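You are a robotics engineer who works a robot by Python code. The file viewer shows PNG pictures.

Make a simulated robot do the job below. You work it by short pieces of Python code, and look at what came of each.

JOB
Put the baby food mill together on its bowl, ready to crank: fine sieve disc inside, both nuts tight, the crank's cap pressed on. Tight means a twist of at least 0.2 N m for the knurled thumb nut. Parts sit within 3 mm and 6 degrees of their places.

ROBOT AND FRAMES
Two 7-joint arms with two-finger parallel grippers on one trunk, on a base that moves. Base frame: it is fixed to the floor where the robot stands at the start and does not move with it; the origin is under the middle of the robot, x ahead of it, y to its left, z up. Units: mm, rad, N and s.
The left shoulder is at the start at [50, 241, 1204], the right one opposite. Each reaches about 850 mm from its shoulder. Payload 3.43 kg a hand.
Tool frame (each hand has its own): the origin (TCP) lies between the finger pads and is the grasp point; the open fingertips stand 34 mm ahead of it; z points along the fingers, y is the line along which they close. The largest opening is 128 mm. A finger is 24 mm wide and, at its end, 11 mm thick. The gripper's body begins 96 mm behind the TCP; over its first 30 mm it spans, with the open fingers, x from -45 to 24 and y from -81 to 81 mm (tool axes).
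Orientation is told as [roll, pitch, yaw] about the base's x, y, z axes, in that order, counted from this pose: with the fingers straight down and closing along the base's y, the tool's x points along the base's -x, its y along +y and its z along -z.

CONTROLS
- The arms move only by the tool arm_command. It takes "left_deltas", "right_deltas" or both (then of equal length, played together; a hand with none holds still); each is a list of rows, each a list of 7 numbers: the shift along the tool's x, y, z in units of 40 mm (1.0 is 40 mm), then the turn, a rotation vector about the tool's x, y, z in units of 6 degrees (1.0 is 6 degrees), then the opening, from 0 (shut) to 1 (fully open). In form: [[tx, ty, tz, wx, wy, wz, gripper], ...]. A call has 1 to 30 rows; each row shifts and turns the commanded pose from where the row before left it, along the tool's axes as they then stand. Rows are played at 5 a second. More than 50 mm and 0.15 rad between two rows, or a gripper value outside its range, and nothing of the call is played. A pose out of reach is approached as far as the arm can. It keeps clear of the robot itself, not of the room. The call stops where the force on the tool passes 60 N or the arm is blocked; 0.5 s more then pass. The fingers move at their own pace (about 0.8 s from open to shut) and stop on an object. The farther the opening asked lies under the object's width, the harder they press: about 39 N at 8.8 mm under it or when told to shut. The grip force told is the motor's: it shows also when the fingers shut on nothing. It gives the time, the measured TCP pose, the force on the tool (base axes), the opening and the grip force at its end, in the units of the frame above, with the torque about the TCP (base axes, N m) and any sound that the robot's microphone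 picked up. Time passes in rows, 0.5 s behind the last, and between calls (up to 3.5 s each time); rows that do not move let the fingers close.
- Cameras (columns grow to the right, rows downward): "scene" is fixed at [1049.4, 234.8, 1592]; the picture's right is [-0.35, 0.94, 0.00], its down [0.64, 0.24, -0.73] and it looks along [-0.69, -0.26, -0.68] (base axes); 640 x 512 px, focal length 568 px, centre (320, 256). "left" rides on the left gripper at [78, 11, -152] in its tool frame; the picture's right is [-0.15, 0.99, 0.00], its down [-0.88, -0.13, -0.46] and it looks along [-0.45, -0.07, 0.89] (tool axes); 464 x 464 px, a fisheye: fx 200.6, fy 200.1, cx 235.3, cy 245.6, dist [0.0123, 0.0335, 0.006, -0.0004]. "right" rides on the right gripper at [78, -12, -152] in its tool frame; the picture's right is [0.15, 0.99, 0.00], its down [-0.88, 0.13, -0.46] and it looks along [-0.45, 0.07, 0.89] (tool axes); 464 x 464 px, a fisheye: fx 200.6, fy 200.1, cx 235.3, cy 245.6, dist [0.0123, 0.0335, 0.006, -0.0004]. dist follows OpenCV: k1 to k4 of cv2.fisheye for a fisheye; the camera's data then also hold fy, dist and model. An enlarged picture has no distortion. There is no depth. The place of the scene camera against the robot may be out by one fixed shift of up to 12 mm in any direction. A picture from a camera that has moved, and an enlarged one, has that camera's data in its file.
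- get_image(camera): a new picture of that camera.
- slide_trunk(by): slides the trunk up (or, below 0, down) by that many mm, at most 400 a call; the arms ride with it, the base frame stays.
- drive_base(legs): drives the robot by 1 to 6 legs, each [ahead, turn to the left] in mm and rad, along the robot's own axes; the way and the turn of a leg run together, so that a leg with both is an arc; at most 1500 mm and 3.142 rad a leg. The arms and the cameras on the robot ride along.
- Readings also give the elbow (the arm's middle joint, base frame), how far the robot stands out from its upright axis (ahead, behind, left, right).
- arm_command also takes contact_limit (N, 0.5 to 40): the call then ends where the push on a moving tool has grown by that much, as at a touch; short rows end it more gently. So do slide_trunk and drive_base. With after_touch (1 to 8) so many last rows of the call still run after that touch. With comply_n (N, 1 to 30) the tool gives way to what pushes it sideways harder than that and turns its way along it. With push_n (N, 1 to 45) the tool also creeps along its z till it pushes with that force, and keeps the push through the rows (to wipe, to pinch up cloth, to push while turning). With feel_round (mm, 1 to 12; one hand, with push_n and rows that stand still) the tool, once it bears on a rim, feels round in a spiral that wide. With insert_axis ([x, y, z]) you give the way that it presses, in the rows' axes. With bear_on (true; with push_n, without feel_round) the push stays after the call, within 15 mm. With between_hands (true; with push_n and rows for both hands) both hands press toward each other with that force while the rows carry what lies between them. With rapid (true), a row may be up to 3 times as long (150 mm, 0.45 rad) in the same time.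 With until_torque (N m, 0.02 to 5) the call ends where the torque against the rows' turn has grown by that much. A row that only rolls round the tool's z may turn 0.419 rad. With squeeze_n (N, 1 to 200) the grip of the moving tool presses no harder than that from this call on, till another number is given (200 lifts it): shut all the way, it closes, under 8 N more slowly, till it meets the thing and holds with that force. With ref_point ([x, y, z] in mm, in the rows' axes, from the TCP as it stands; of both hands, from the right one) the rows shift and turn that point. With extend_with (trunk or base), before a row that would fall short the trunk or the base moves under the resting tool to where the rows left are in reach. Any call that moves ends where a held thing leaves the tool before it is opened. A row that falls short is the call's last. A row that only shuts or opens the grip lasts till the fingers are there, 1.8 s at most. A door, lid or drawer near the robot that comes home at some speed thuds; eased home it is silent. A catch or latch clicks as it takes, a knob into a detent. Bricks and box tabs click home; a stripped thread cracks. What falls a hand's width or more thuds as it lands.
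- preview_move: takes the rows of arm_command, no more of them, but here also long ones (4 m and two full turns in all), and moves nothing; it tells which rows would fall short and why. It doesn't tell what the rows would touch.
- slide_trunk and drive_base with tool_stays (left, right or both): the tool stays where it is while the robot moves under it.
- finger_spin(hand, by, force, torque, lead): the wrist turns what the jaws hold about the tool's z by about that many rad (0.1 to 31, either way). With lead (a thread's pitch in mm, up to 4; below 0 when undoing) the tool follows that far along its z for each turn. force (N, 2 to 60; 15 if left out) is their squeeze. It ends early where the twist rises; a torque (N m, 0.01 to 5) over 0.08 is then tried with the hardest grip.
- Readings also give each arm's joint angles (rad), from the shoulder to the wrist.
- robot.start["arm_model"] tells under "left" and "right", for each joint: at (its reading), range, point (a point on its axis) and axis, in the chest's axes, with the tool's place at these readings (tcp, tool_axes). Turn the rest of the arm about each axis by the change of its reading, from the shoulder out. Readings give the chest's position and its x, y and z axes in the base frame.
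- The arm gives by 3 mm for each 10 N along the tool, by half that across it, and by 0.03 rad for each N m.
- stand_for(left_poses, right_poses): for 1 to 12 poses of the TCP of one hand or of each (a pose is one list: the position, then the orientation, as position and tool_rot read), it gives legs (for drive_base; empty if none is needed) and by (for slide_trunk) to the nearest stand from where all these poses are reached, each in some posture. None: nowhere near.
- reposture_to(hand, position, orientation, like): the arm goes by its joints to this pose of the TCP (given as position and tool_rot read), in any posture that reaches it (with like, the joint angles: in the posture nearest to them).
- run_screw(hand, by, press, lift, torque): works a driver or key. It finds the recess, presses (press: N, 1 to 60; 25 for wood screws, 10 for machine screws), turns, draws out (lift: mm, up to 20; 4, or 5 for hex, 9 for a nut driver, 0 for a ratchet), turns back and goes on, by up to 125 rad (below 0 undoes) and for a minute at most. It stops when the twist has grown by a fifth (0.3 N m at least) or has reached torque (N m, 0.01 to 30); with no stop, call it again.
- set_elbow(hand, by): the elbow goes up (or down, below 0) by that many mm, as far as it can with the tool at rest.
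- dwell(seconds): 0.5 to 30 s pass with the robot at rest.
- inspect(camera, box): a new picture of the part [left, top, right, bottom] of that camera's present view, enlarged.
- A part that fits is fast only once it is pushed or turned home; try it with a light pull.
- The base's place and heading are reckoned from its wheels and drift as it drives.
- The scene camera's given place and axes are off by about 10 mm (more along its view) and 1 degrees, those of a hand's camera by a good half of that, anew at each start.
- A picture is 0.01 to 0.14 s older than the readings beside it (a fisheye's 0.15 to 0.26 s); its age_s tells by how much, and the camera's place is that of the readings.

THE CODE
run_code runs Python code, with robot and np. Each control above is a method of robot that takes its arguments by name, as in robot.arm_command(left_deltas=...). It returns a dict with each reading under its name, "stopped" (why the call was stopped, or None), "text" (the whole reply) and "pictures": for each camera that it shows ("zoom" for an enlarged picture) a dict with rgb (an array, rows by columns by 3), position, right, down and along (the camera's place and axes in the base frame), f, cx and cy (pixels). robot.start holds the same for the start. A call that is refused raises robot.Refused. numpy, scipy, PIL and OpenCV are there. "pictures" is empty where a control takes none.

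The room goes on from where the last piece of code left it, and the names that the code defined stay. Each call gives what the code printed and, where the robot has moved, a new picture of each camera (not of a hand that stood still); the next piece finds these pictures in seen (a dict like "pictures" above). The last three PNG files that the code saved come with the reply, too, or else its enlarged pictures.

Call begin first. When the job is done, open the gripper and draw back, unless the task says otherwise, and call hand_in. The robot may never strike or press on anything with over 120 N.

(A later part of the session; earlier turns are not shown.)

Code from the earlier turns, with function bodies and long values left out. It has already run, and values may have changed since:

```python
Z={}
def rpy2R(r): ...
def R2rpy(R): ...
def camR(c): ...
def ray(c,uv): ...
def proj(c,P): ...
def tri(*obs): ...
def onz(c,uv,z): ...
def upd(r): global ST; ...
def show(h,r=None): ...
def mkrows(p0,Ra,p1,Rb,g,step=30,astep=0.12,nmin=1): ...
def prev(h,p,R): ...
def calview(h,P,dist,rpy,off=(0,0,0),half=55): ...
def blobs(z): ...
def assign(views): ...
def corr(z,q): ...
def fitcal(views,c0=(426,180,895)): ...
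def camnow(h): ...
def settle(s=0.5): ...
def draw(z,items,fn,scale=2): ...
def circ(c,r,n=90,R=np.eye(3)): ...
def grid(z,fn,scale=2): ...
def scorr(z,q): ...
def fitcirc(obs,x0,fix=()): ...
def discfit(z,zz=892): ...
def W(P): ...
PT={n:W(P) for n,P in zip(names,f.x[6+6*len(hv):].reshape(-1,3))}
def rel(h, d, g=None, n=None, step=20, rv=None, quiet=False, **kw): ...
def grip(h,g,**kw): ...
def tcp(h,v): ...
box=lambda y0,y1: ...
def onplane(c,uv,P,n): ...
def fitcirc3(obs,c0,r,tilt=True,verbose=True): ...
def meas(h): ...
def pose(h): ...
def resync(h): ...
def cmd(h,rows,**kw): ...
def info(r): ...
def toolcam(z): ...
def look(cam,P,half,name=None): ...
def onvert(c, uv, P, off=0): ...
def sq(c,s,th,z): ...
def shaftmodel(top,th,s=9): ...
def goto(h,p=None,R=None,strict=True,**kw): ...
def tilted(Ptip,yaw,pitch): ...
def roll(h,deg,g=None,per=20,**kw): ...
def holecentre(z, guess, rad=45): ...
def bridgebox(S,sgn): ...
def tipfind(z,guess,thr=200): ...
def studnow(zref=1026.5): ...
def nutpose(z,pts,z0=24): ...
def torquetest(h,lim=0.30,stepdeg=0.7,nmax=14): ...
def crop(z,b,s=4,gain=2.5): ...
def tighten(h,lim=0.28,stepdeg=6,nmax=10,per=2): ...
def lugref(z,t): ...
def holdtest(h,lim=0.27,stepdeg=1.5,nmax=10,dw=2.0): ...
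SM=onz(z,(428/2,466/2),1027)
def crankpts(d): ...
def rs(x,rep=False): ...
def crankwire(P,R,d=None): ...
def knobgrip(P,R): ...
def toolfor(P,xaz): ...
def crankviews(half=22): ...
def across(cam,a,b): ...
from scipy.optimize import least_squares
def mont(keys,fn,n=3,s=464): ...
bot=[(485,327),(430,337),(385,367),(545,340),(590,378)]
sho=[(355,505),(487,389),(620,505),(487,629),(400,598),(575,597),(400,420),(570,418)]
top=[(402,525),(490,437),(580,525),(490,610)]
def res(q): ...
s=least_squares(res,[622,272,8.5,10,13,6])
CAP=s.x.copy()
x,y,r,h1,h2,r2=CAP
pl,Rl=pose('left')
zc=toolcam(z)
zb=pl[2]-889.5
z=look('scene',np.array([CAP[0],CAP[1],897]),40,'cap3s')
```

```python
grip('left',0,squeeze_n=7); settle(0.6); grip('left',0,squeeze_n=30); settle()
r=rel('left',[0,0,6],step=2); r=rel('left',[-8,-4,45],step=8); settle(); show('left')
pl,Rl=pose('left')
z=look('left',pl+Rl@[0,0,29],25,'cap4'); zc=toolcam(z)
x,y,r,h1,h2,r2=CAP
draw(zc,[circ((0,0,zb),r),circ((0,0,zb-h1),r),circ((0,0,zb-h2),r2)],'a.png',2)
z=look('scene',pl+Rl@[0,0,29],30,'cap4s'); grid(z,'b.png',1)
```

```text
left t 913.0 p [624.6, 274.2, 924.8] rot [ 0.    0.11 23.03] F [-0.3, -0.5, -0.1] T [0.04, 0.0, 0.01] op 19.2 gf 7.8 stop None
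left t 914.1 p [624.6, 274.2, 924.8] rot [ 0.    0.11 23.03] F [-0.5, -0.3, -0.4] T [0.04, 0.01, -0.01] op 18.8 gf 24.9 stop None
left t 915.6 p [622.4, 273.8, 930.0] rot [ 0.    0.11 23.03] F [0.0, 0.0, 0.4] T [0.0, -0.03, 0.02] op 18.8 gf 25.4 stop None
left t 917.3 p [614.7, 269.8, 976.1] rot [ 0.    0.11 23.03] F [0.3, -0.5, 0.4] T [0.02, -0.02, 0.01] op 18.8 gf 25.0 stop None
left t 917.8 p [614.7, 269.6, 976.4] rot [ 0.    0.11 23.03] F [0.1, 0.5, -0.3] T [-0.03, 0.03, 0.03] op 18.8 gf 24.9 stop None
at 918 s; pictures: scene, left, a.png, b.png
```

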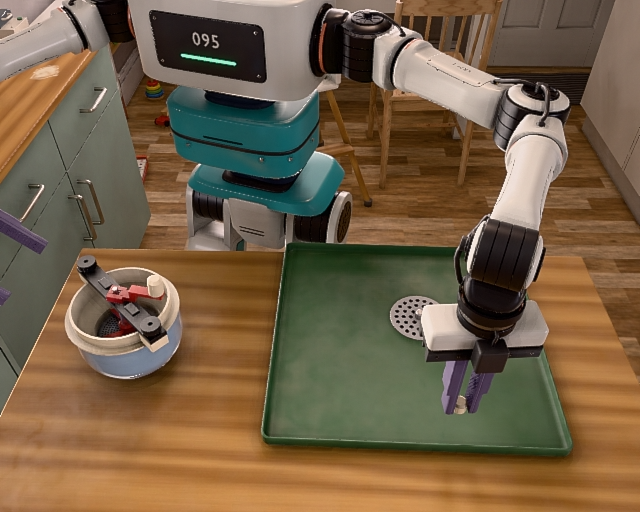

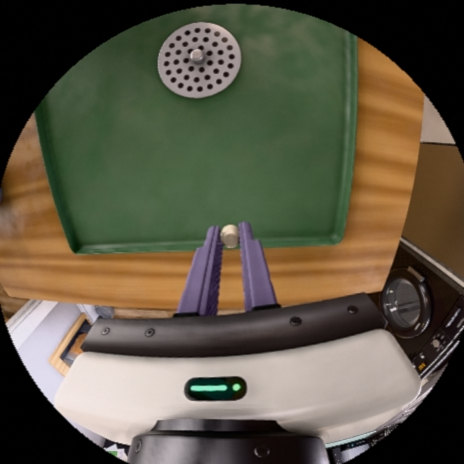

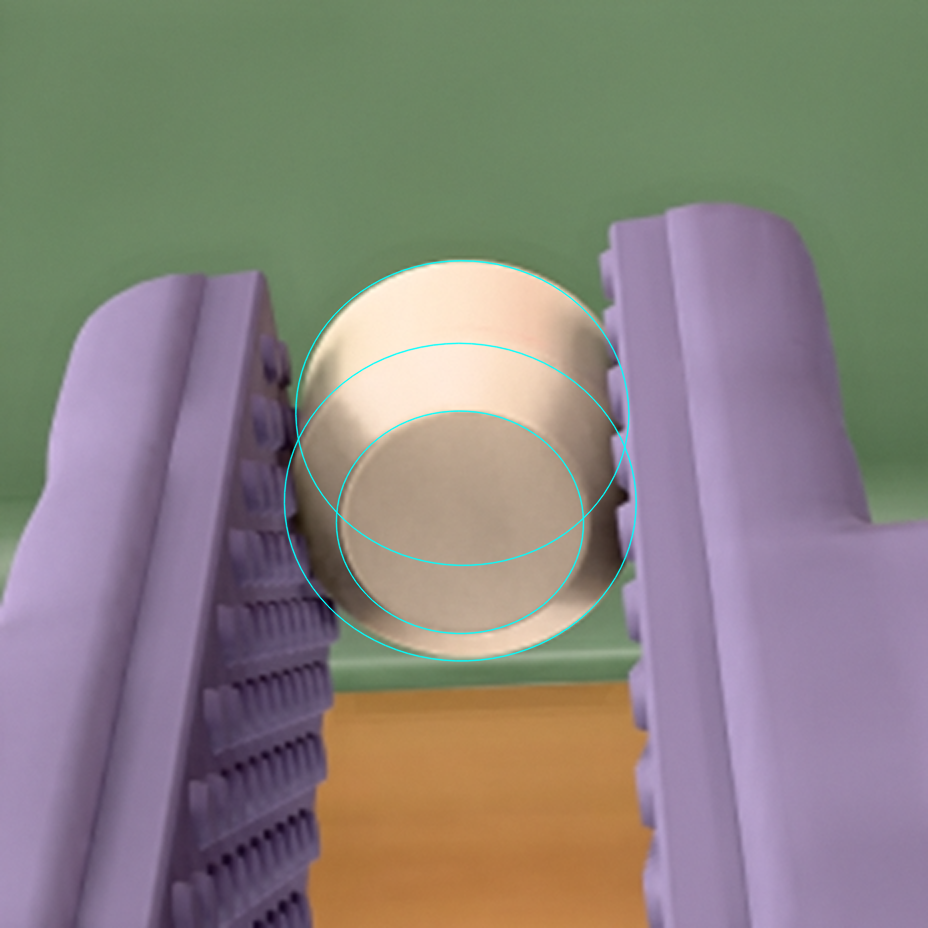

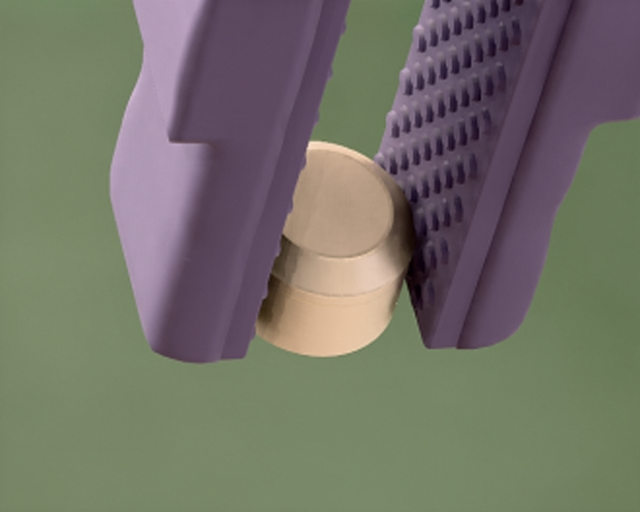

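```python
for p,R_ in (([520,150,1000],[0,0,40]),([520,40,1045],[0,0,55]),([560,-100,1120],[0,0,80]),([645.8,-210.3,1120],[0,0,102])):
    prev('left',p,R_); r=goto('left',p,R_,step=22)
goto('left',[645.8,-210.3,1076],[0,0,102],step=6,contact_limit=3); settle(); show('left')
CO_=np.array([0.1,0.3,zb])
def capviews(half=22):
    pl,Rl=pose('left'); P=pl+Rl@CO_; print('cap bottom',P)
    z=look('left',(P+SM)/2,half,'cp_l'); draw(z,[np.array([SM-[0,0,9],SM+[0,0,25]]),circ(SM,3.5),circ(P,10)],'a.png',2)
    z=look('right',(P+SM)/2,half,'cp_r'); draw(z,[np.array([SM-[0,0,18],SM+[0,0,30]]),circ(P,10)],'b.png',2)
    z=look('scene',(P+SM)/2,half+6,'cp_s'); grid(z,'c.png',2)
capviews()
```

```text
left t 919.8 p [520.0, 150.0, 999.3] rot [ 0.11 -0.06 40.16] F [-0.1, -0.5, -0.4] T [-0.01, 0.01, 0.03] op 18.8 gf 25.7 stop None
left t 921.4 p [519.9, 40.1, 1044.9] rot [-0.4   0.17 54.95] F [0.1, 0.0, -0.2] T [0.0, 0.03, 0.01] op 18.8 gf 25.1 stop None
left t 923.4 p [559.7, -100.3, 1117.4] rot [-0.06  0.11 79.87] F [0.7, 0.1, -0.2] T [-0.01, 0.02, 0.01] op 18.8 gf 25.7 stop None
left t 925.3 p [645.0, -211.7, 1118.9] rot [  0.06  -0.29 102.04] F [-0.2, 0.3, 0.6] T [-0.01, -0.02, -0.01] op 18.8 gf 24.9 stop None
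left t 927.4 p [645.3, -210.9, 1074.9] rot [  0.06  -0.23 102.04] F [-0.3, -0.3, 0.8] T [0.0, 0.01, -0.01] op 18.8 gf 25.0 stop None
left t 927.9 p [645.2, -210.8, 1075.2] rot [  0.06  -0.23 102.04] F [-0.5, -0.3, -0.4] T [0.02, -0.04, 0.0] op 18.8 gf 25.0 stop None
cap bottom [ 645.39 -210.58 1039.12]
at 928 s; pictures: scene, left, a.png, b.png, c.png
```

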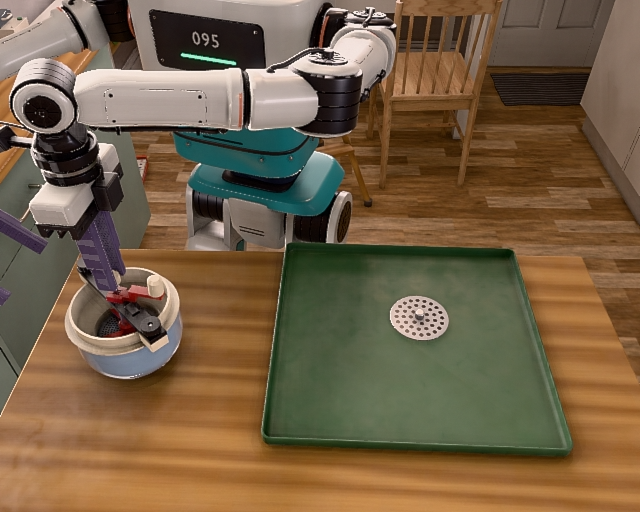

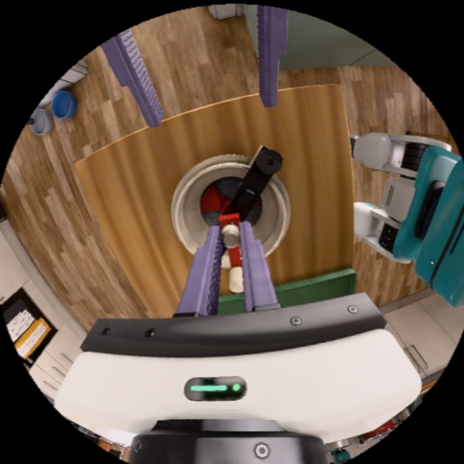

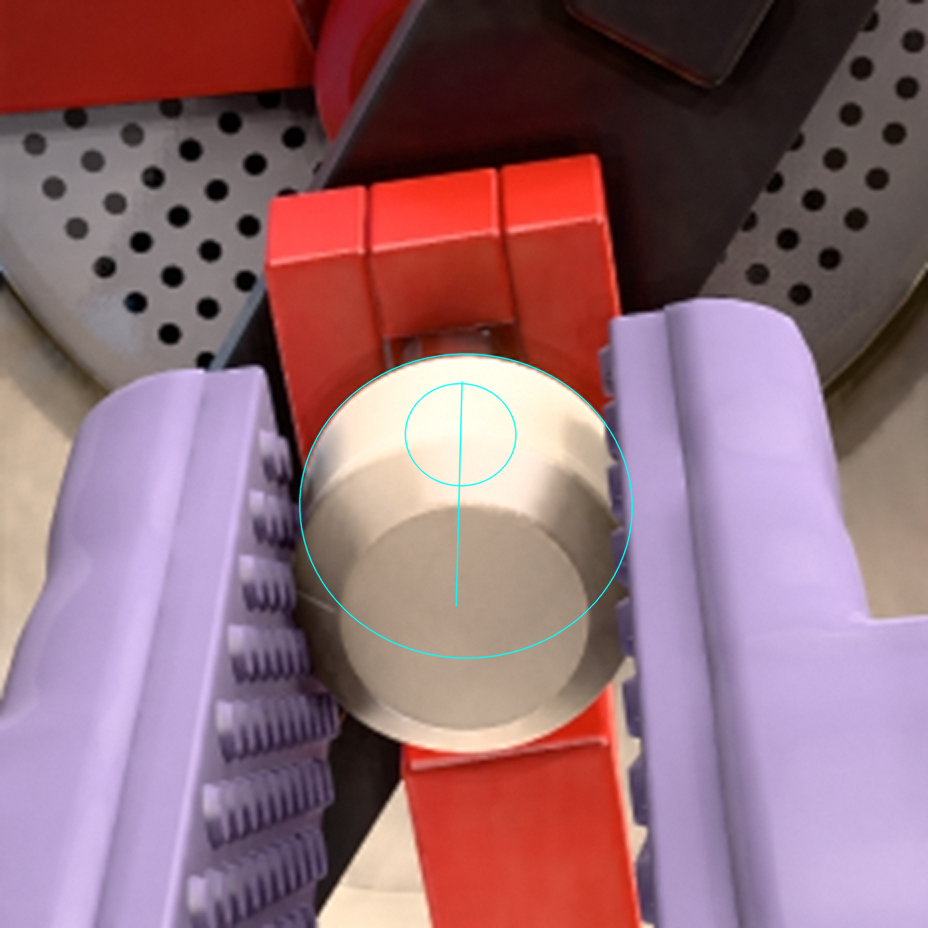

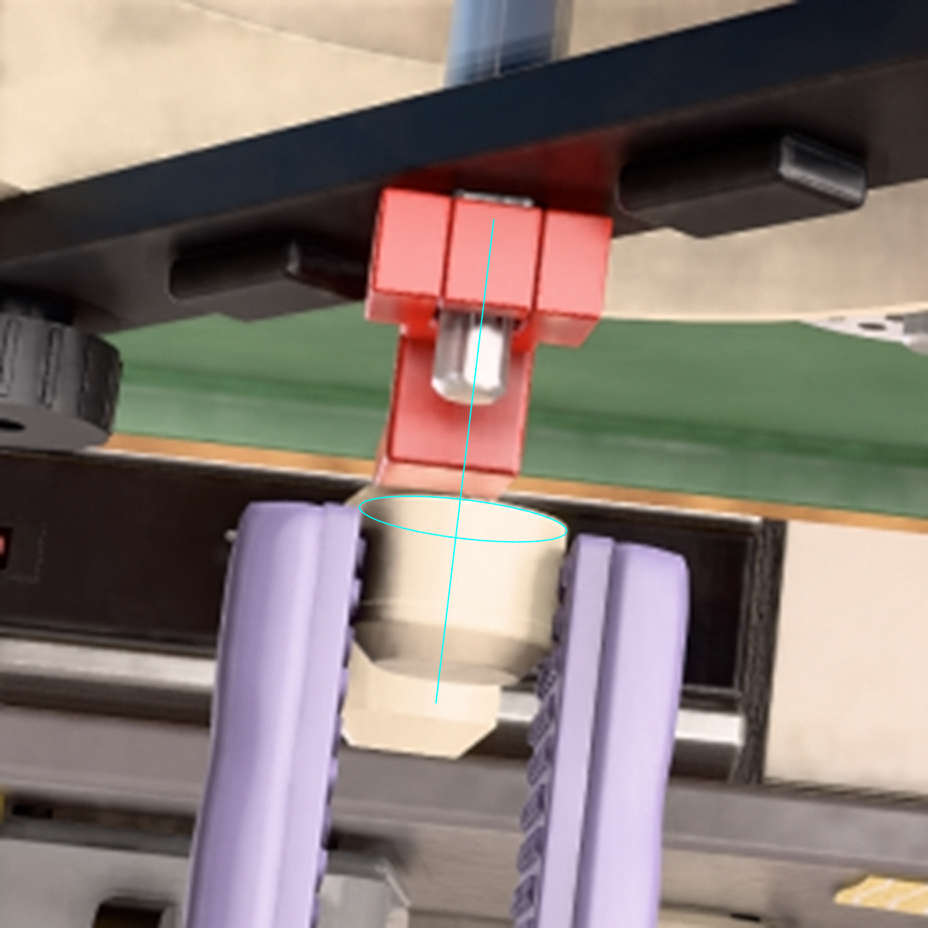

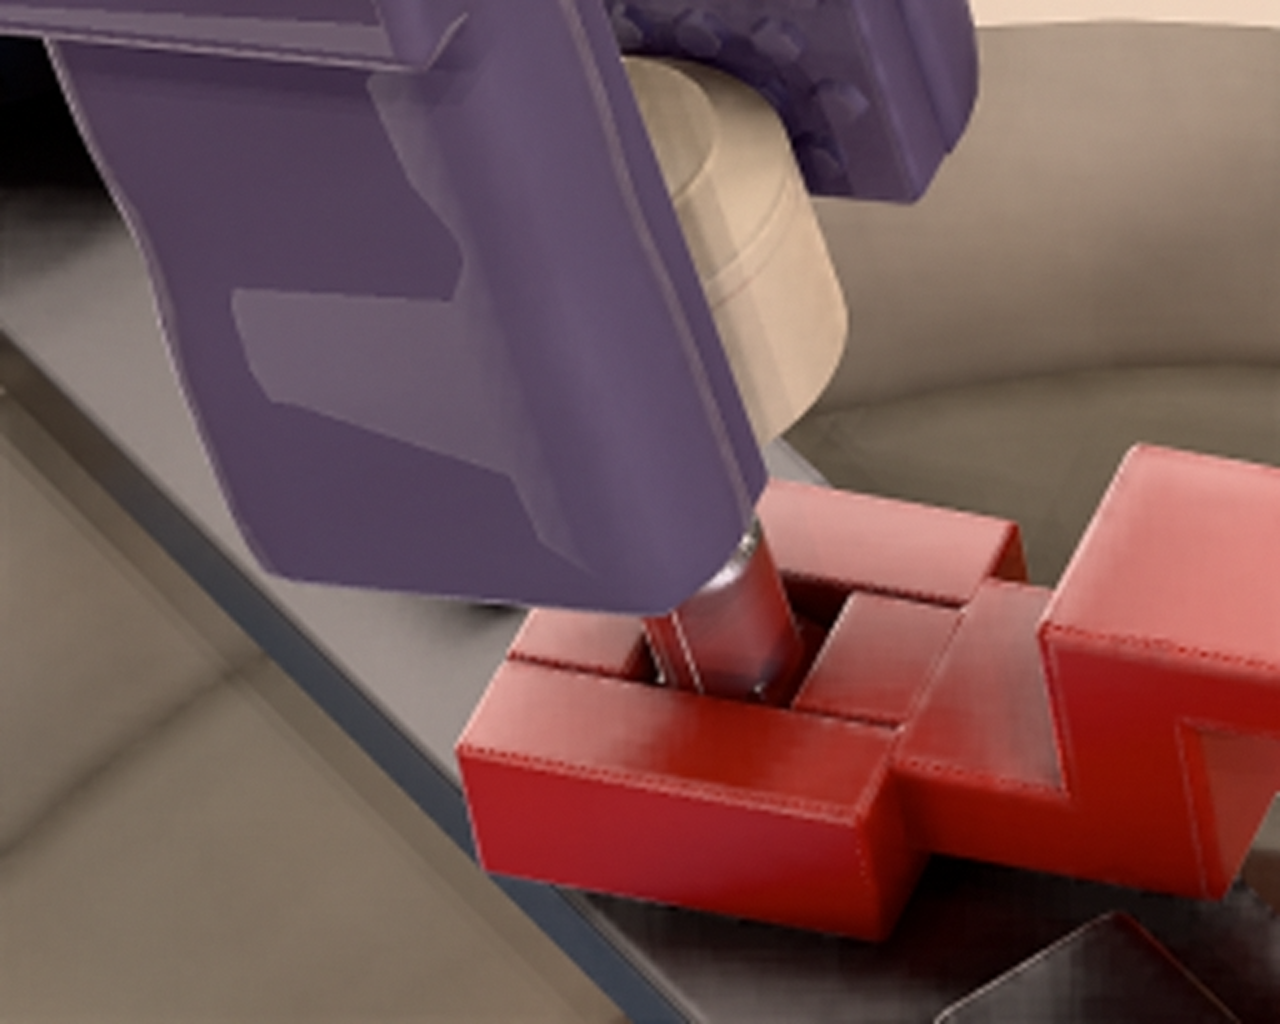

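```python
print(onz(Z['top1'],np.array([470,527])/2,1027))
print(onz(Z['cv_l'],np.array([432,433])/2,1027))
print(tri((Z['top1'],np.array([470,527])/2),(Z['cv_l'],np.array([432,433])/2),(Z['cp_r'],np.array([470,394])/2)))
print(across(Z['cp_r'],np.array([463,519])/2,np.array([470,394])/2))
pl,Rl=pose('left'); print(pl, pl+Rl@CO_)
# left cam: hub/pin relative to cap in the same picture
zc=Z['cp_l']
for nm,uv,zz in (('hole rear L',(383,338),1020.2),('hole rear R',(512,322),1020.2),('hub rear L',(266,266),1021),('hub rear R',(604,216),1021)):
    print(nm,onz(zc,np.array(uv)/2,zz).round(2))
zt=Z['top1']
for nm,uv,zz in (('hub rear R',(476,392),1021),('hub rear L',(349,505),1021)):
    print(nm,onz(zt,np.array(uv)/2,zz).round(2))
```

```text
[ 645.29 -210.86 1027.  ]
[ 645.1  -209.19 1027.  ]
(array([ 645.66, -209.77, 1026.2 ]), array([0.74, 0.55, 0.5 ]))
(array([0.97, 0.26]), np.float64(-0.7611416356981741), np.float64(12.30967087401018))
[ 645.67 -210.45 1075.72] [ 645.39 -210.58 1039.12]
hole rear L [ 651.12 -213.85 1020.2 ]
hole rear R [ 642.88 -215.49 1020.2 ]
hub rear L [ 658.77 -218.55 1021.  ]
hub rear R [ 637.57 -223.29 1021.  ]
hub rear R [ 637.04 -222.66 1021.  ]
hub rear L [ 657.26 -218.64 1021.  ]
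at 928 s; pictures: none, as the robot has not moved
```

```python
r=rel('left',[0.7,0.35,-9],step=2,contact_limit=3); settle()
capviews()
print(across(Z['cp_r'],proj(Z['cp_r'],np.array([pose('left')[0]+pose('left')[1]@CO_]))[0],proj(Z['cp_r'],np.array([SM]))[0]))
```

```text
left t 929.3 p [647.7, -211.2, 1067.4] rot [  0.06  -0.23 102.04] F [0.1, -0.7, 0.2] T [-0.01, 0.02, 0.02] op 18.8 gf 25.1 stop None
cap bottom [ 646.4  -210.48 1030.29]
(array([0.97, 0.26]), np.float64(0.5141654660610886), np.float64(3.219009770382854))
at 930 s; pictures: scene, left, a.png, b.png, c.png
```

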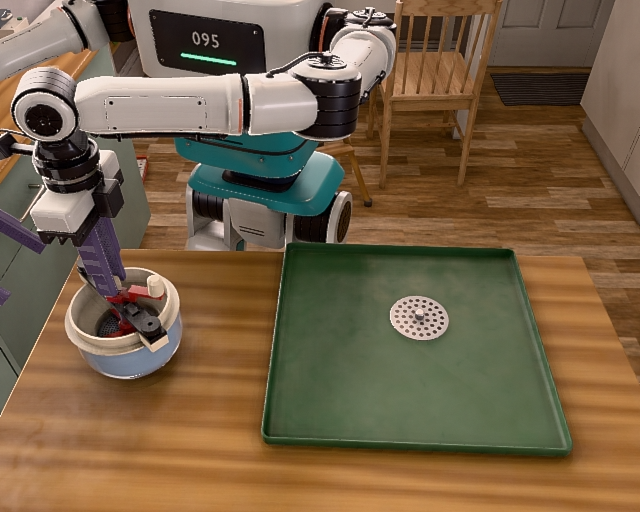

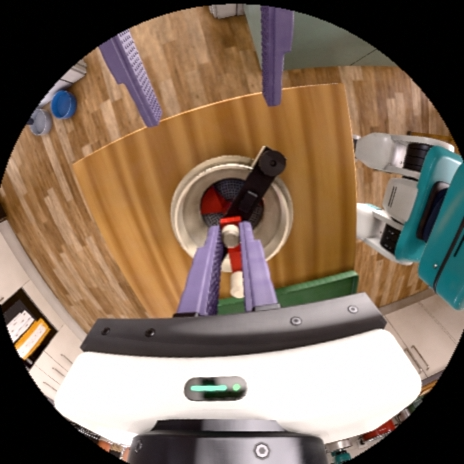

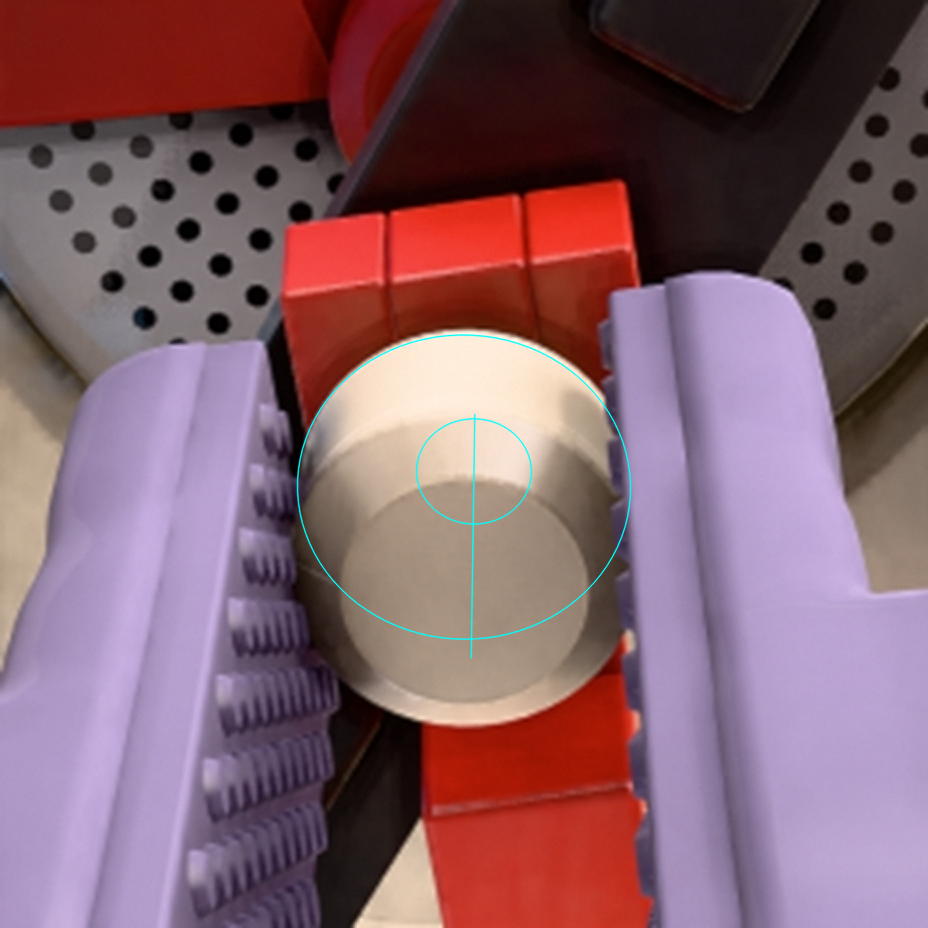

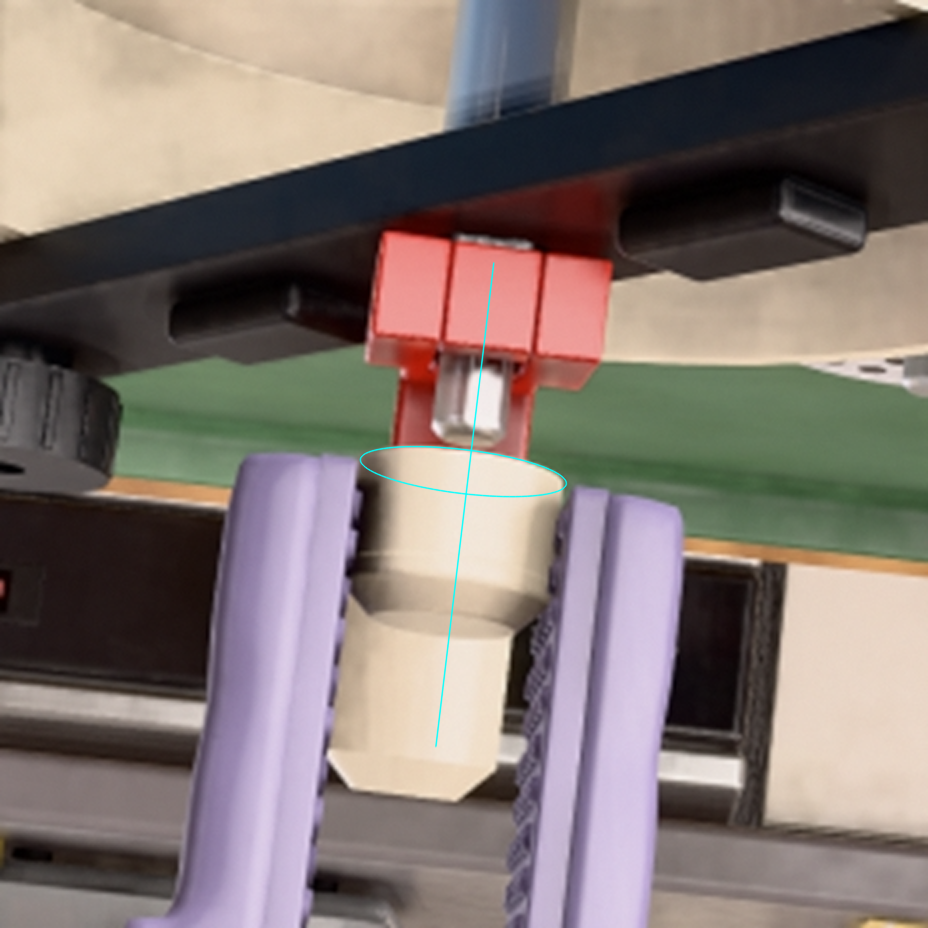

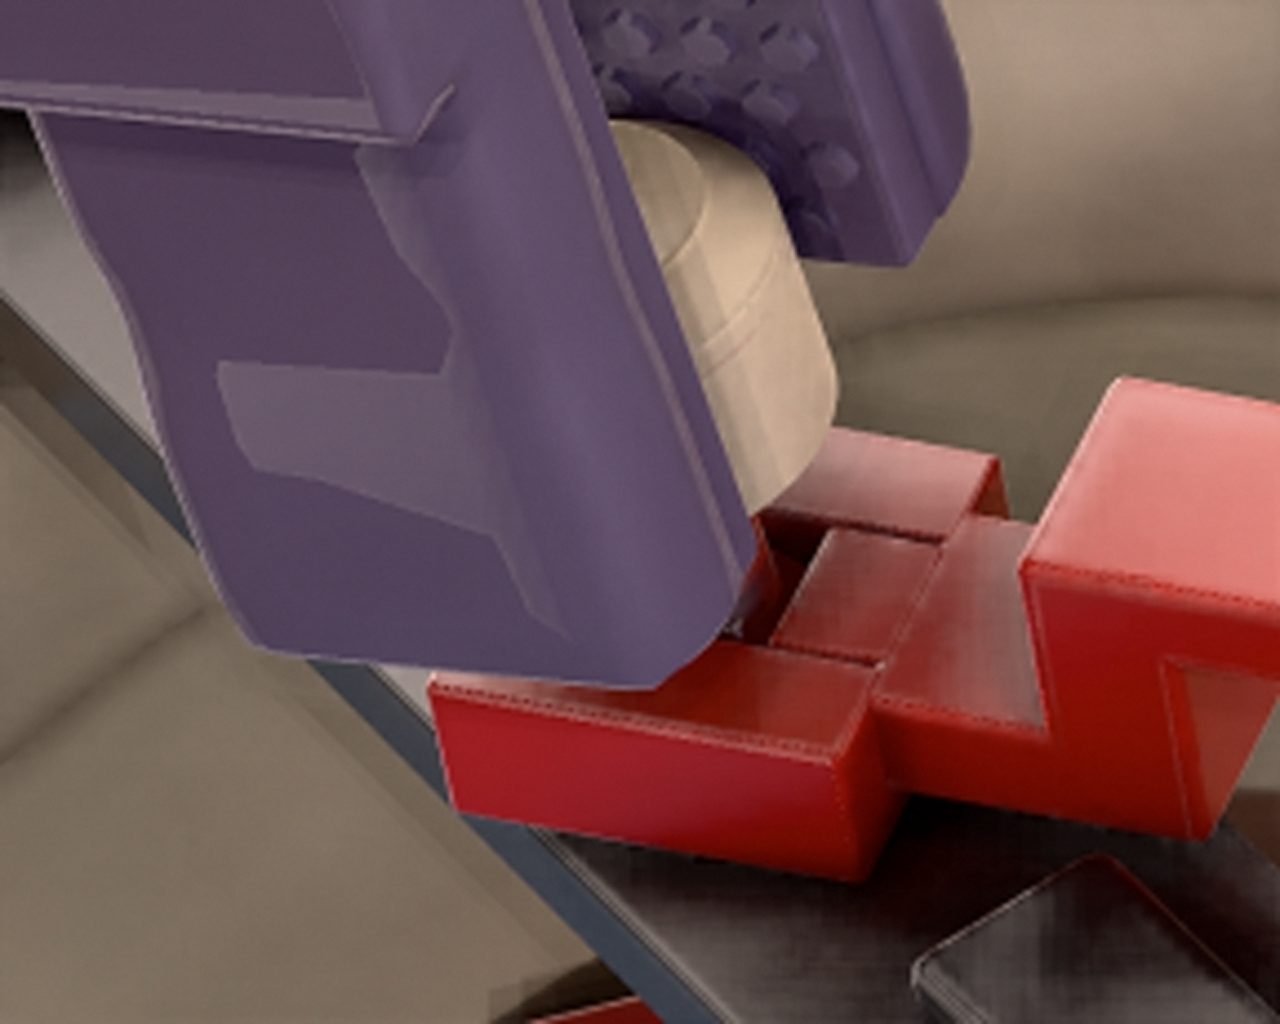

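```python
r=rel('left',[-0.1,0.2,-13],step=0.6,contact_limit=4); info(r); r=settle(); show('left'); info(r)
capviews()
```

```text
left t 934.5 p [645.6, -211.8, 1052.8] rot [  0.    -0.11 102.22] F [0.0, 0.2, 2.1] T [-0.01, -0.01, 0.03] op 18.8 gf 25.1 stop None
["left joints allow a turn about the tool's z of: [2.618, -3.316]"]
left t 935.0 p [645.6, -211.8, 1052.7] rot [  0.    -0.11 102.22] F [0.5, 0.8, 2.5] T [0.0, -0.01, -0.03] op 18.8 gf 24.8 stop None
[]
cap bottom [ 646.06 -210.68 1017.02]
at 935 s; pictures: scene, left, a.png, b.png, c.png
```

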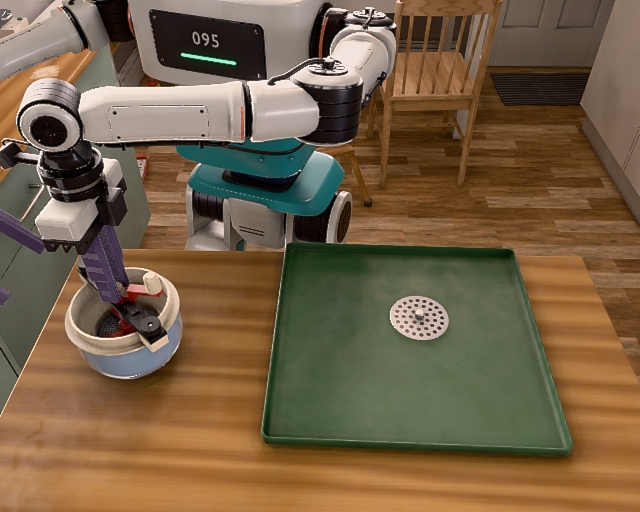

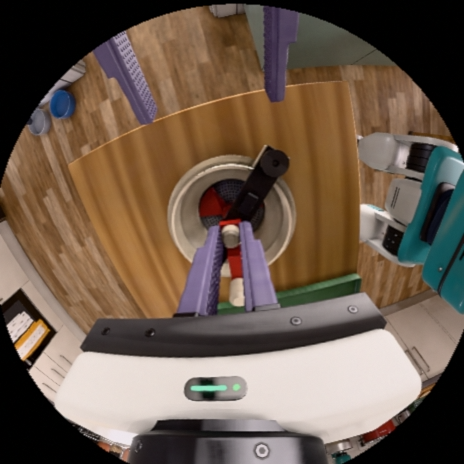

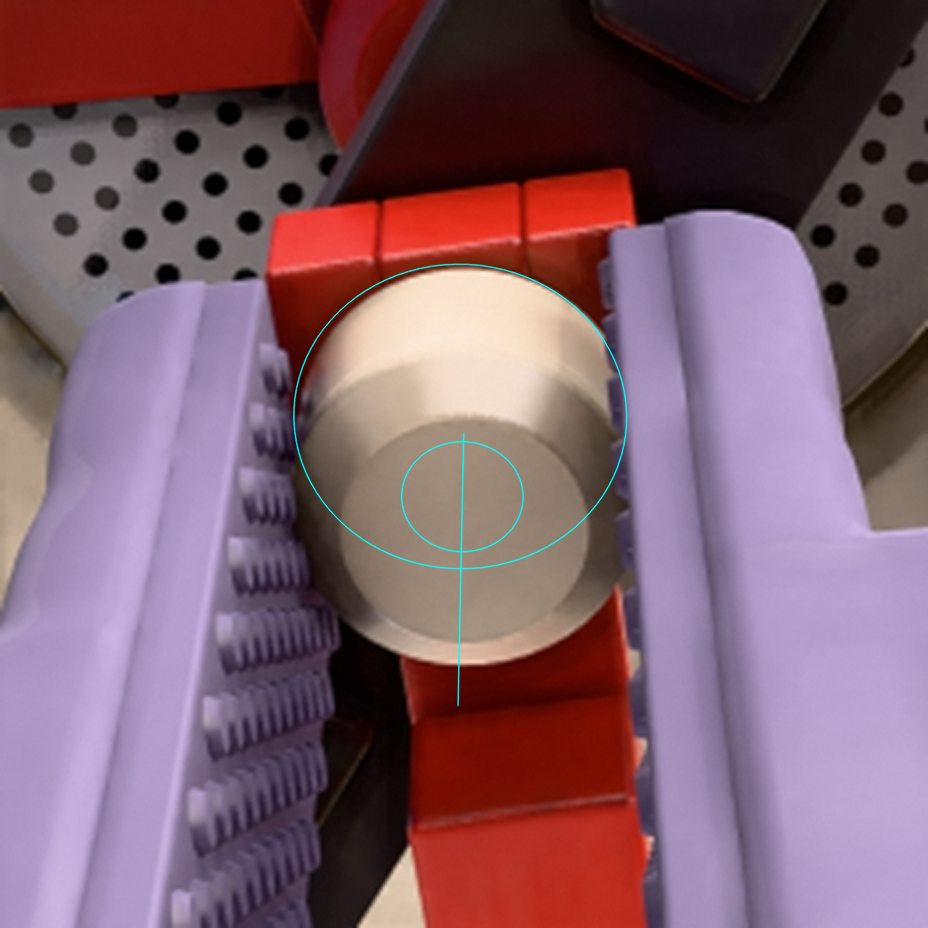

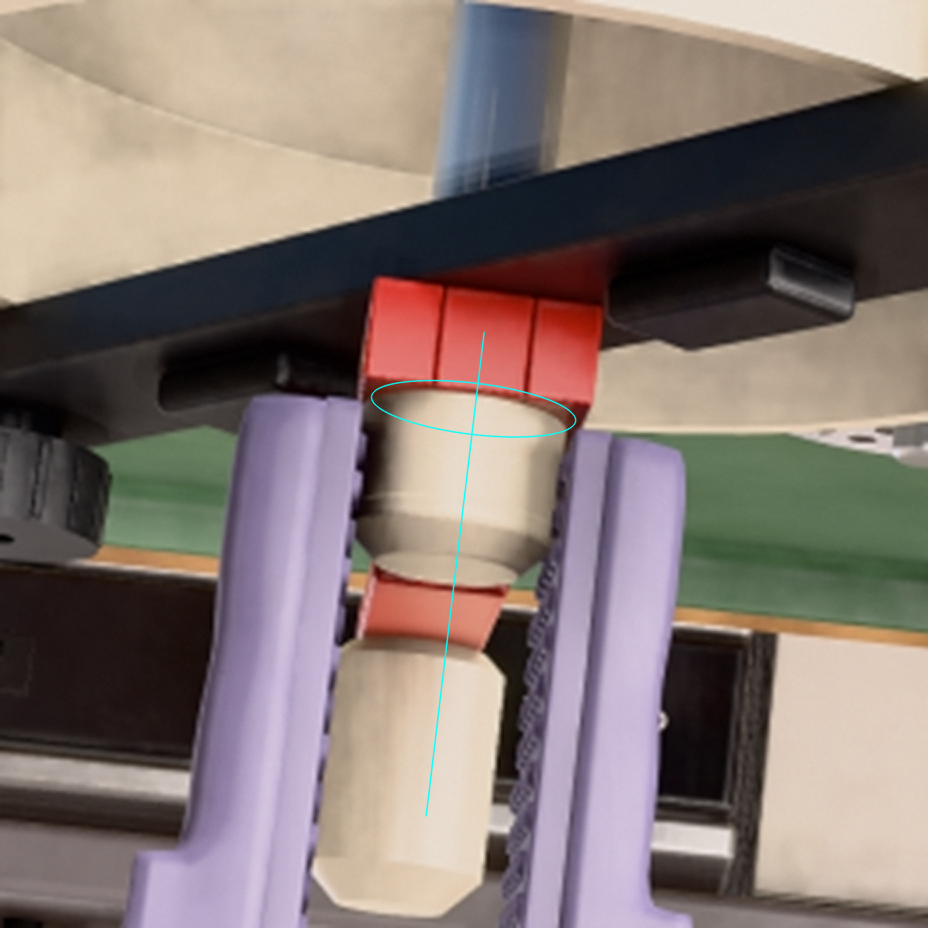

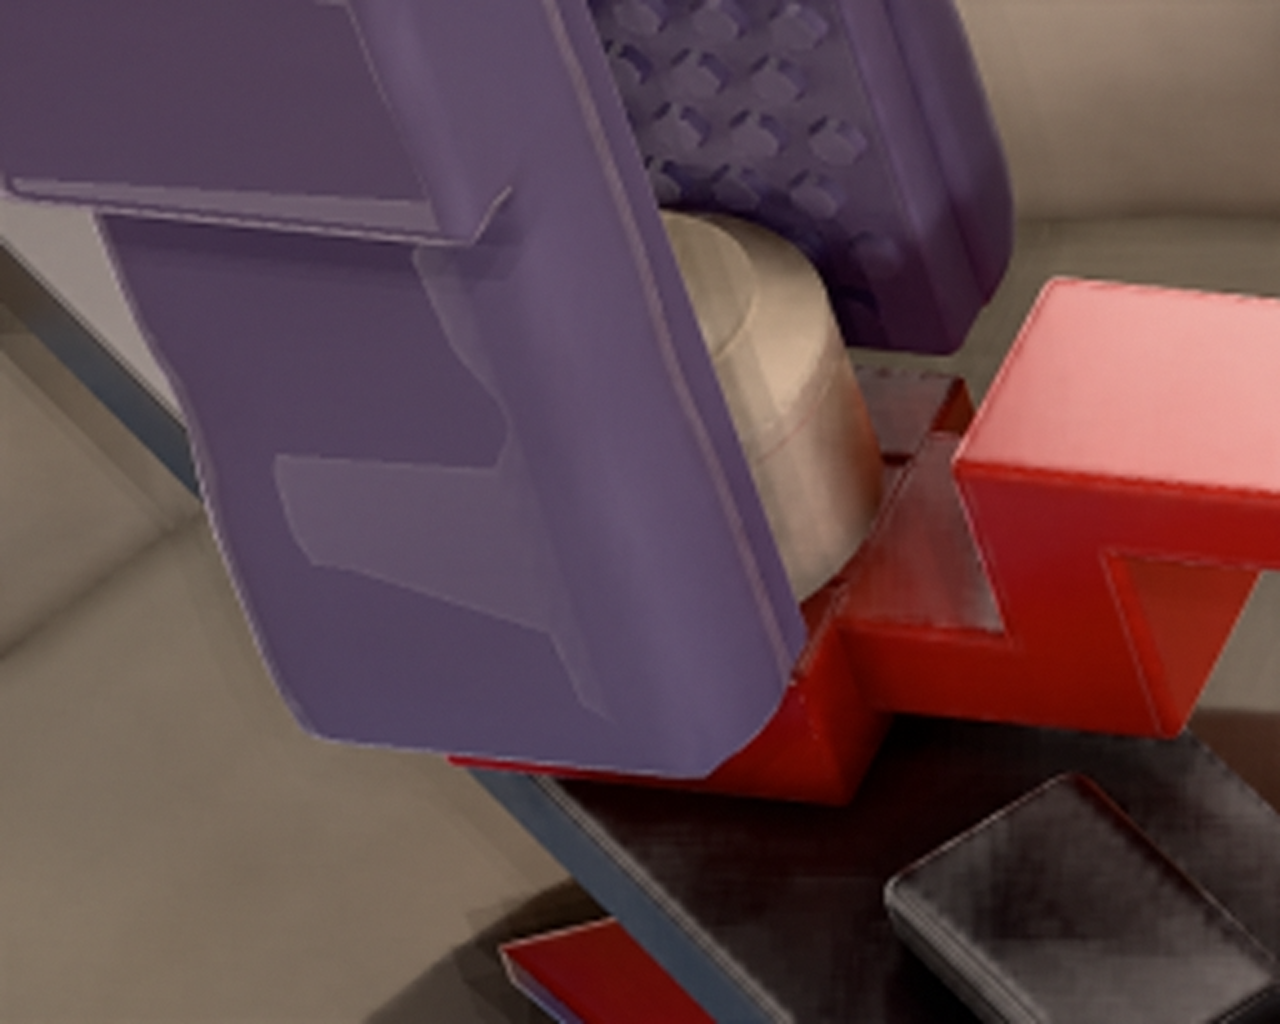

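```python
r=cmd('left',[[0,0,0,0,0,0,0]]*10,push_n=15,squeeze_n=39); show('left',r); print(r['text'])
r=settle(); show('left'); info(r)
```

```text
left t 937.2 p [645.4, -211.9, 1052.7] rot [ -0.17  -0.06 102.1 ] F [0.2, 1.1, 14.5] T [0.0, 0.11, -0.01] op 18.6 gf 38.5 stop None
t: 937.2
left_position: [645.4, -211.9, 1052.7]
left_tool_rot: [-0.003, -0.001, 1.782]
left_wrist_force: [0.2, 1.1, 14.5]
left_mean force: [0.13, 0.96, 13.73]
left_torque: [0.0, 0.11, -0.01]
left_opening: 18.6
left_gripper_force: 38.5
left_joint angles: [1.745, 0.18, -1.573, 1.192, -1.424, 1.66, -0.337]
left_elbow: [476.8, 33.8, 1261.0]
right_position: [675.2, -358.0, 1061.9]
right_tool_rot: [-0.003, -0.871, 1.781]
right_wrist_force: [-0.6, -0.1, -0.9]
right_mean force: [-0.06, 0.11, 0.0]
right_torque: [0.02, 0.0, 0.01]
right_opening: 90.3
right_gripper_force: 0.1
right_joint angles: [1.374, 0.569, -1.136, 1.051, 2.105, -1.543, -1.292]
right_elbow: [431.9, -637.0, 1161.4]
left joints allow a turn about the tool's z of: [2.618, -3.316]
trunk travel left (down, up): [-376.0, 25.0]
robot x, y, heading: [117.9, -240.5, -0.003]
stands out: [647.0, 280.0, 338.0, 462.0]
chest position: [118.5, -241.6, 1206.3]
chest axes: [[1.0, -0.0037, 0.0013], [0.0037, 1.0, 0.0], [-0.0013, 0.0001, 1.0]]
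heard: snap
left t 937.8 p [645.4, -211.9, 1052.7] rot [ -0.17  -0.06 102.1 ] F [0.1, 1.5, 13.7] T [0.02, 0.06, -0.01] op 18.6 gf 39.3 stop None
[]
at 938 s; pictures: scene
```

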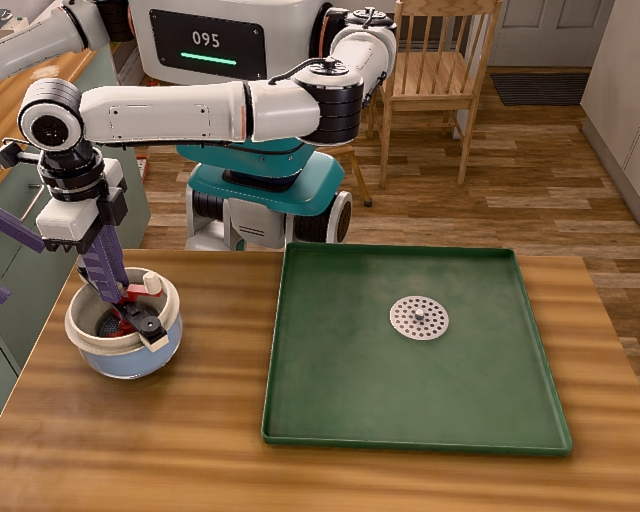

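```python
for i in range(5):
    r=cmd('left',[[0,0,-0.9/40,0,0,0,0],[0,0,0,0,0,0,0],[0,0,0,0,0,0,0]]); show('left',r)
    fz=r['left_mean force'][2] if 'left_mean force' in r else r['left_wrist_force'][2]
    print(fz)
    if fz<3.5: break
r=grip('left',0.25); info(r); resync('left')
r=rel('left',[0,0,60],step=6,contact_limit=5); info(r); settle()
P=np.array([645.8,-210.3,1015])+25*np.array([np.cos(np.radians(102)),np.sin(np.radians(102)),0.4])
z=look('scene',P,50,'cv_s3'); grid(z,'c.png',2)
z=look('right',np.array([645.8,-210.3,1020]),30,'cv_r3'); grid(z,'b.png',2)
z=look('left',np.array([645.8,-210.3,1010]),60,'cv_l3'); grid(z,'a.png',2)
```

```text
left t 938.4 p [645.4, -212.0, 1052.8] rot [ -0.17  -0.06 102.1 ] F [0.0, 1.4, 13.8] T [0.0, 0.07, -0.03] op 18.6 gf 39.1 stop None
12.42
left t 939.1 p [645.4, -212.0, 1052.8] rot [ -0.17  -0.06 102.1 ] F [1.1, 1.3, 11.1] T [0.06, 0.06, -0.02] op 18.6 gf 39.5 stop None
11.04
left t 939.8 p [645.4, -212.0, 1052.8] rot [ -0.17  -0.06 102.1 ] F [0.4, 1.0, 11.6] T [0.07, 0.04, -0.02] op 18.6 gf 38.6 stop None
10.81
left t 940.5 p [645.2, -212.2, 1052.8] rot [ -0.29  -0.06 102.1 ] F [1.4, -0.2, 8.5] T [0.02, -0.02, 0.01] op 18.6 gf 38.7 stop None
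9.58
left t 941.2 p [645.3, -212.2, 1052.9] rot [ -0.17  -0.06 102.1 ] F [0.5, 0.7, 7.4] T [-0.03, 0.0, -0.02] op 18.6 gf 38.8 stop None
7.16
left t 942.6 p [645.3, -212.1, 1053.1] rot [  0.06  -0.11 102.22] F [-0.3, 0.2, -0.1] T [-0.04, 0.01, -0.02] op 32.5 gf 0.1 stop None
["left joints allow a turn about the tool's z of: [2.618, -3.316]"]
left t 945.5 p [645.3, -210.6, 1109.7] rot [  0.06  -0.11 102.22] F [-0.3, 0.7, -0.2] T [0.03, -0.01, -0.02] op 32.5 gf 0.2 stop None
["left joints allow a turn about the tool's z of: [2.618, -3.491]"]
at 946 s; pictures: scene, left, c.png, b.png, a.png
```

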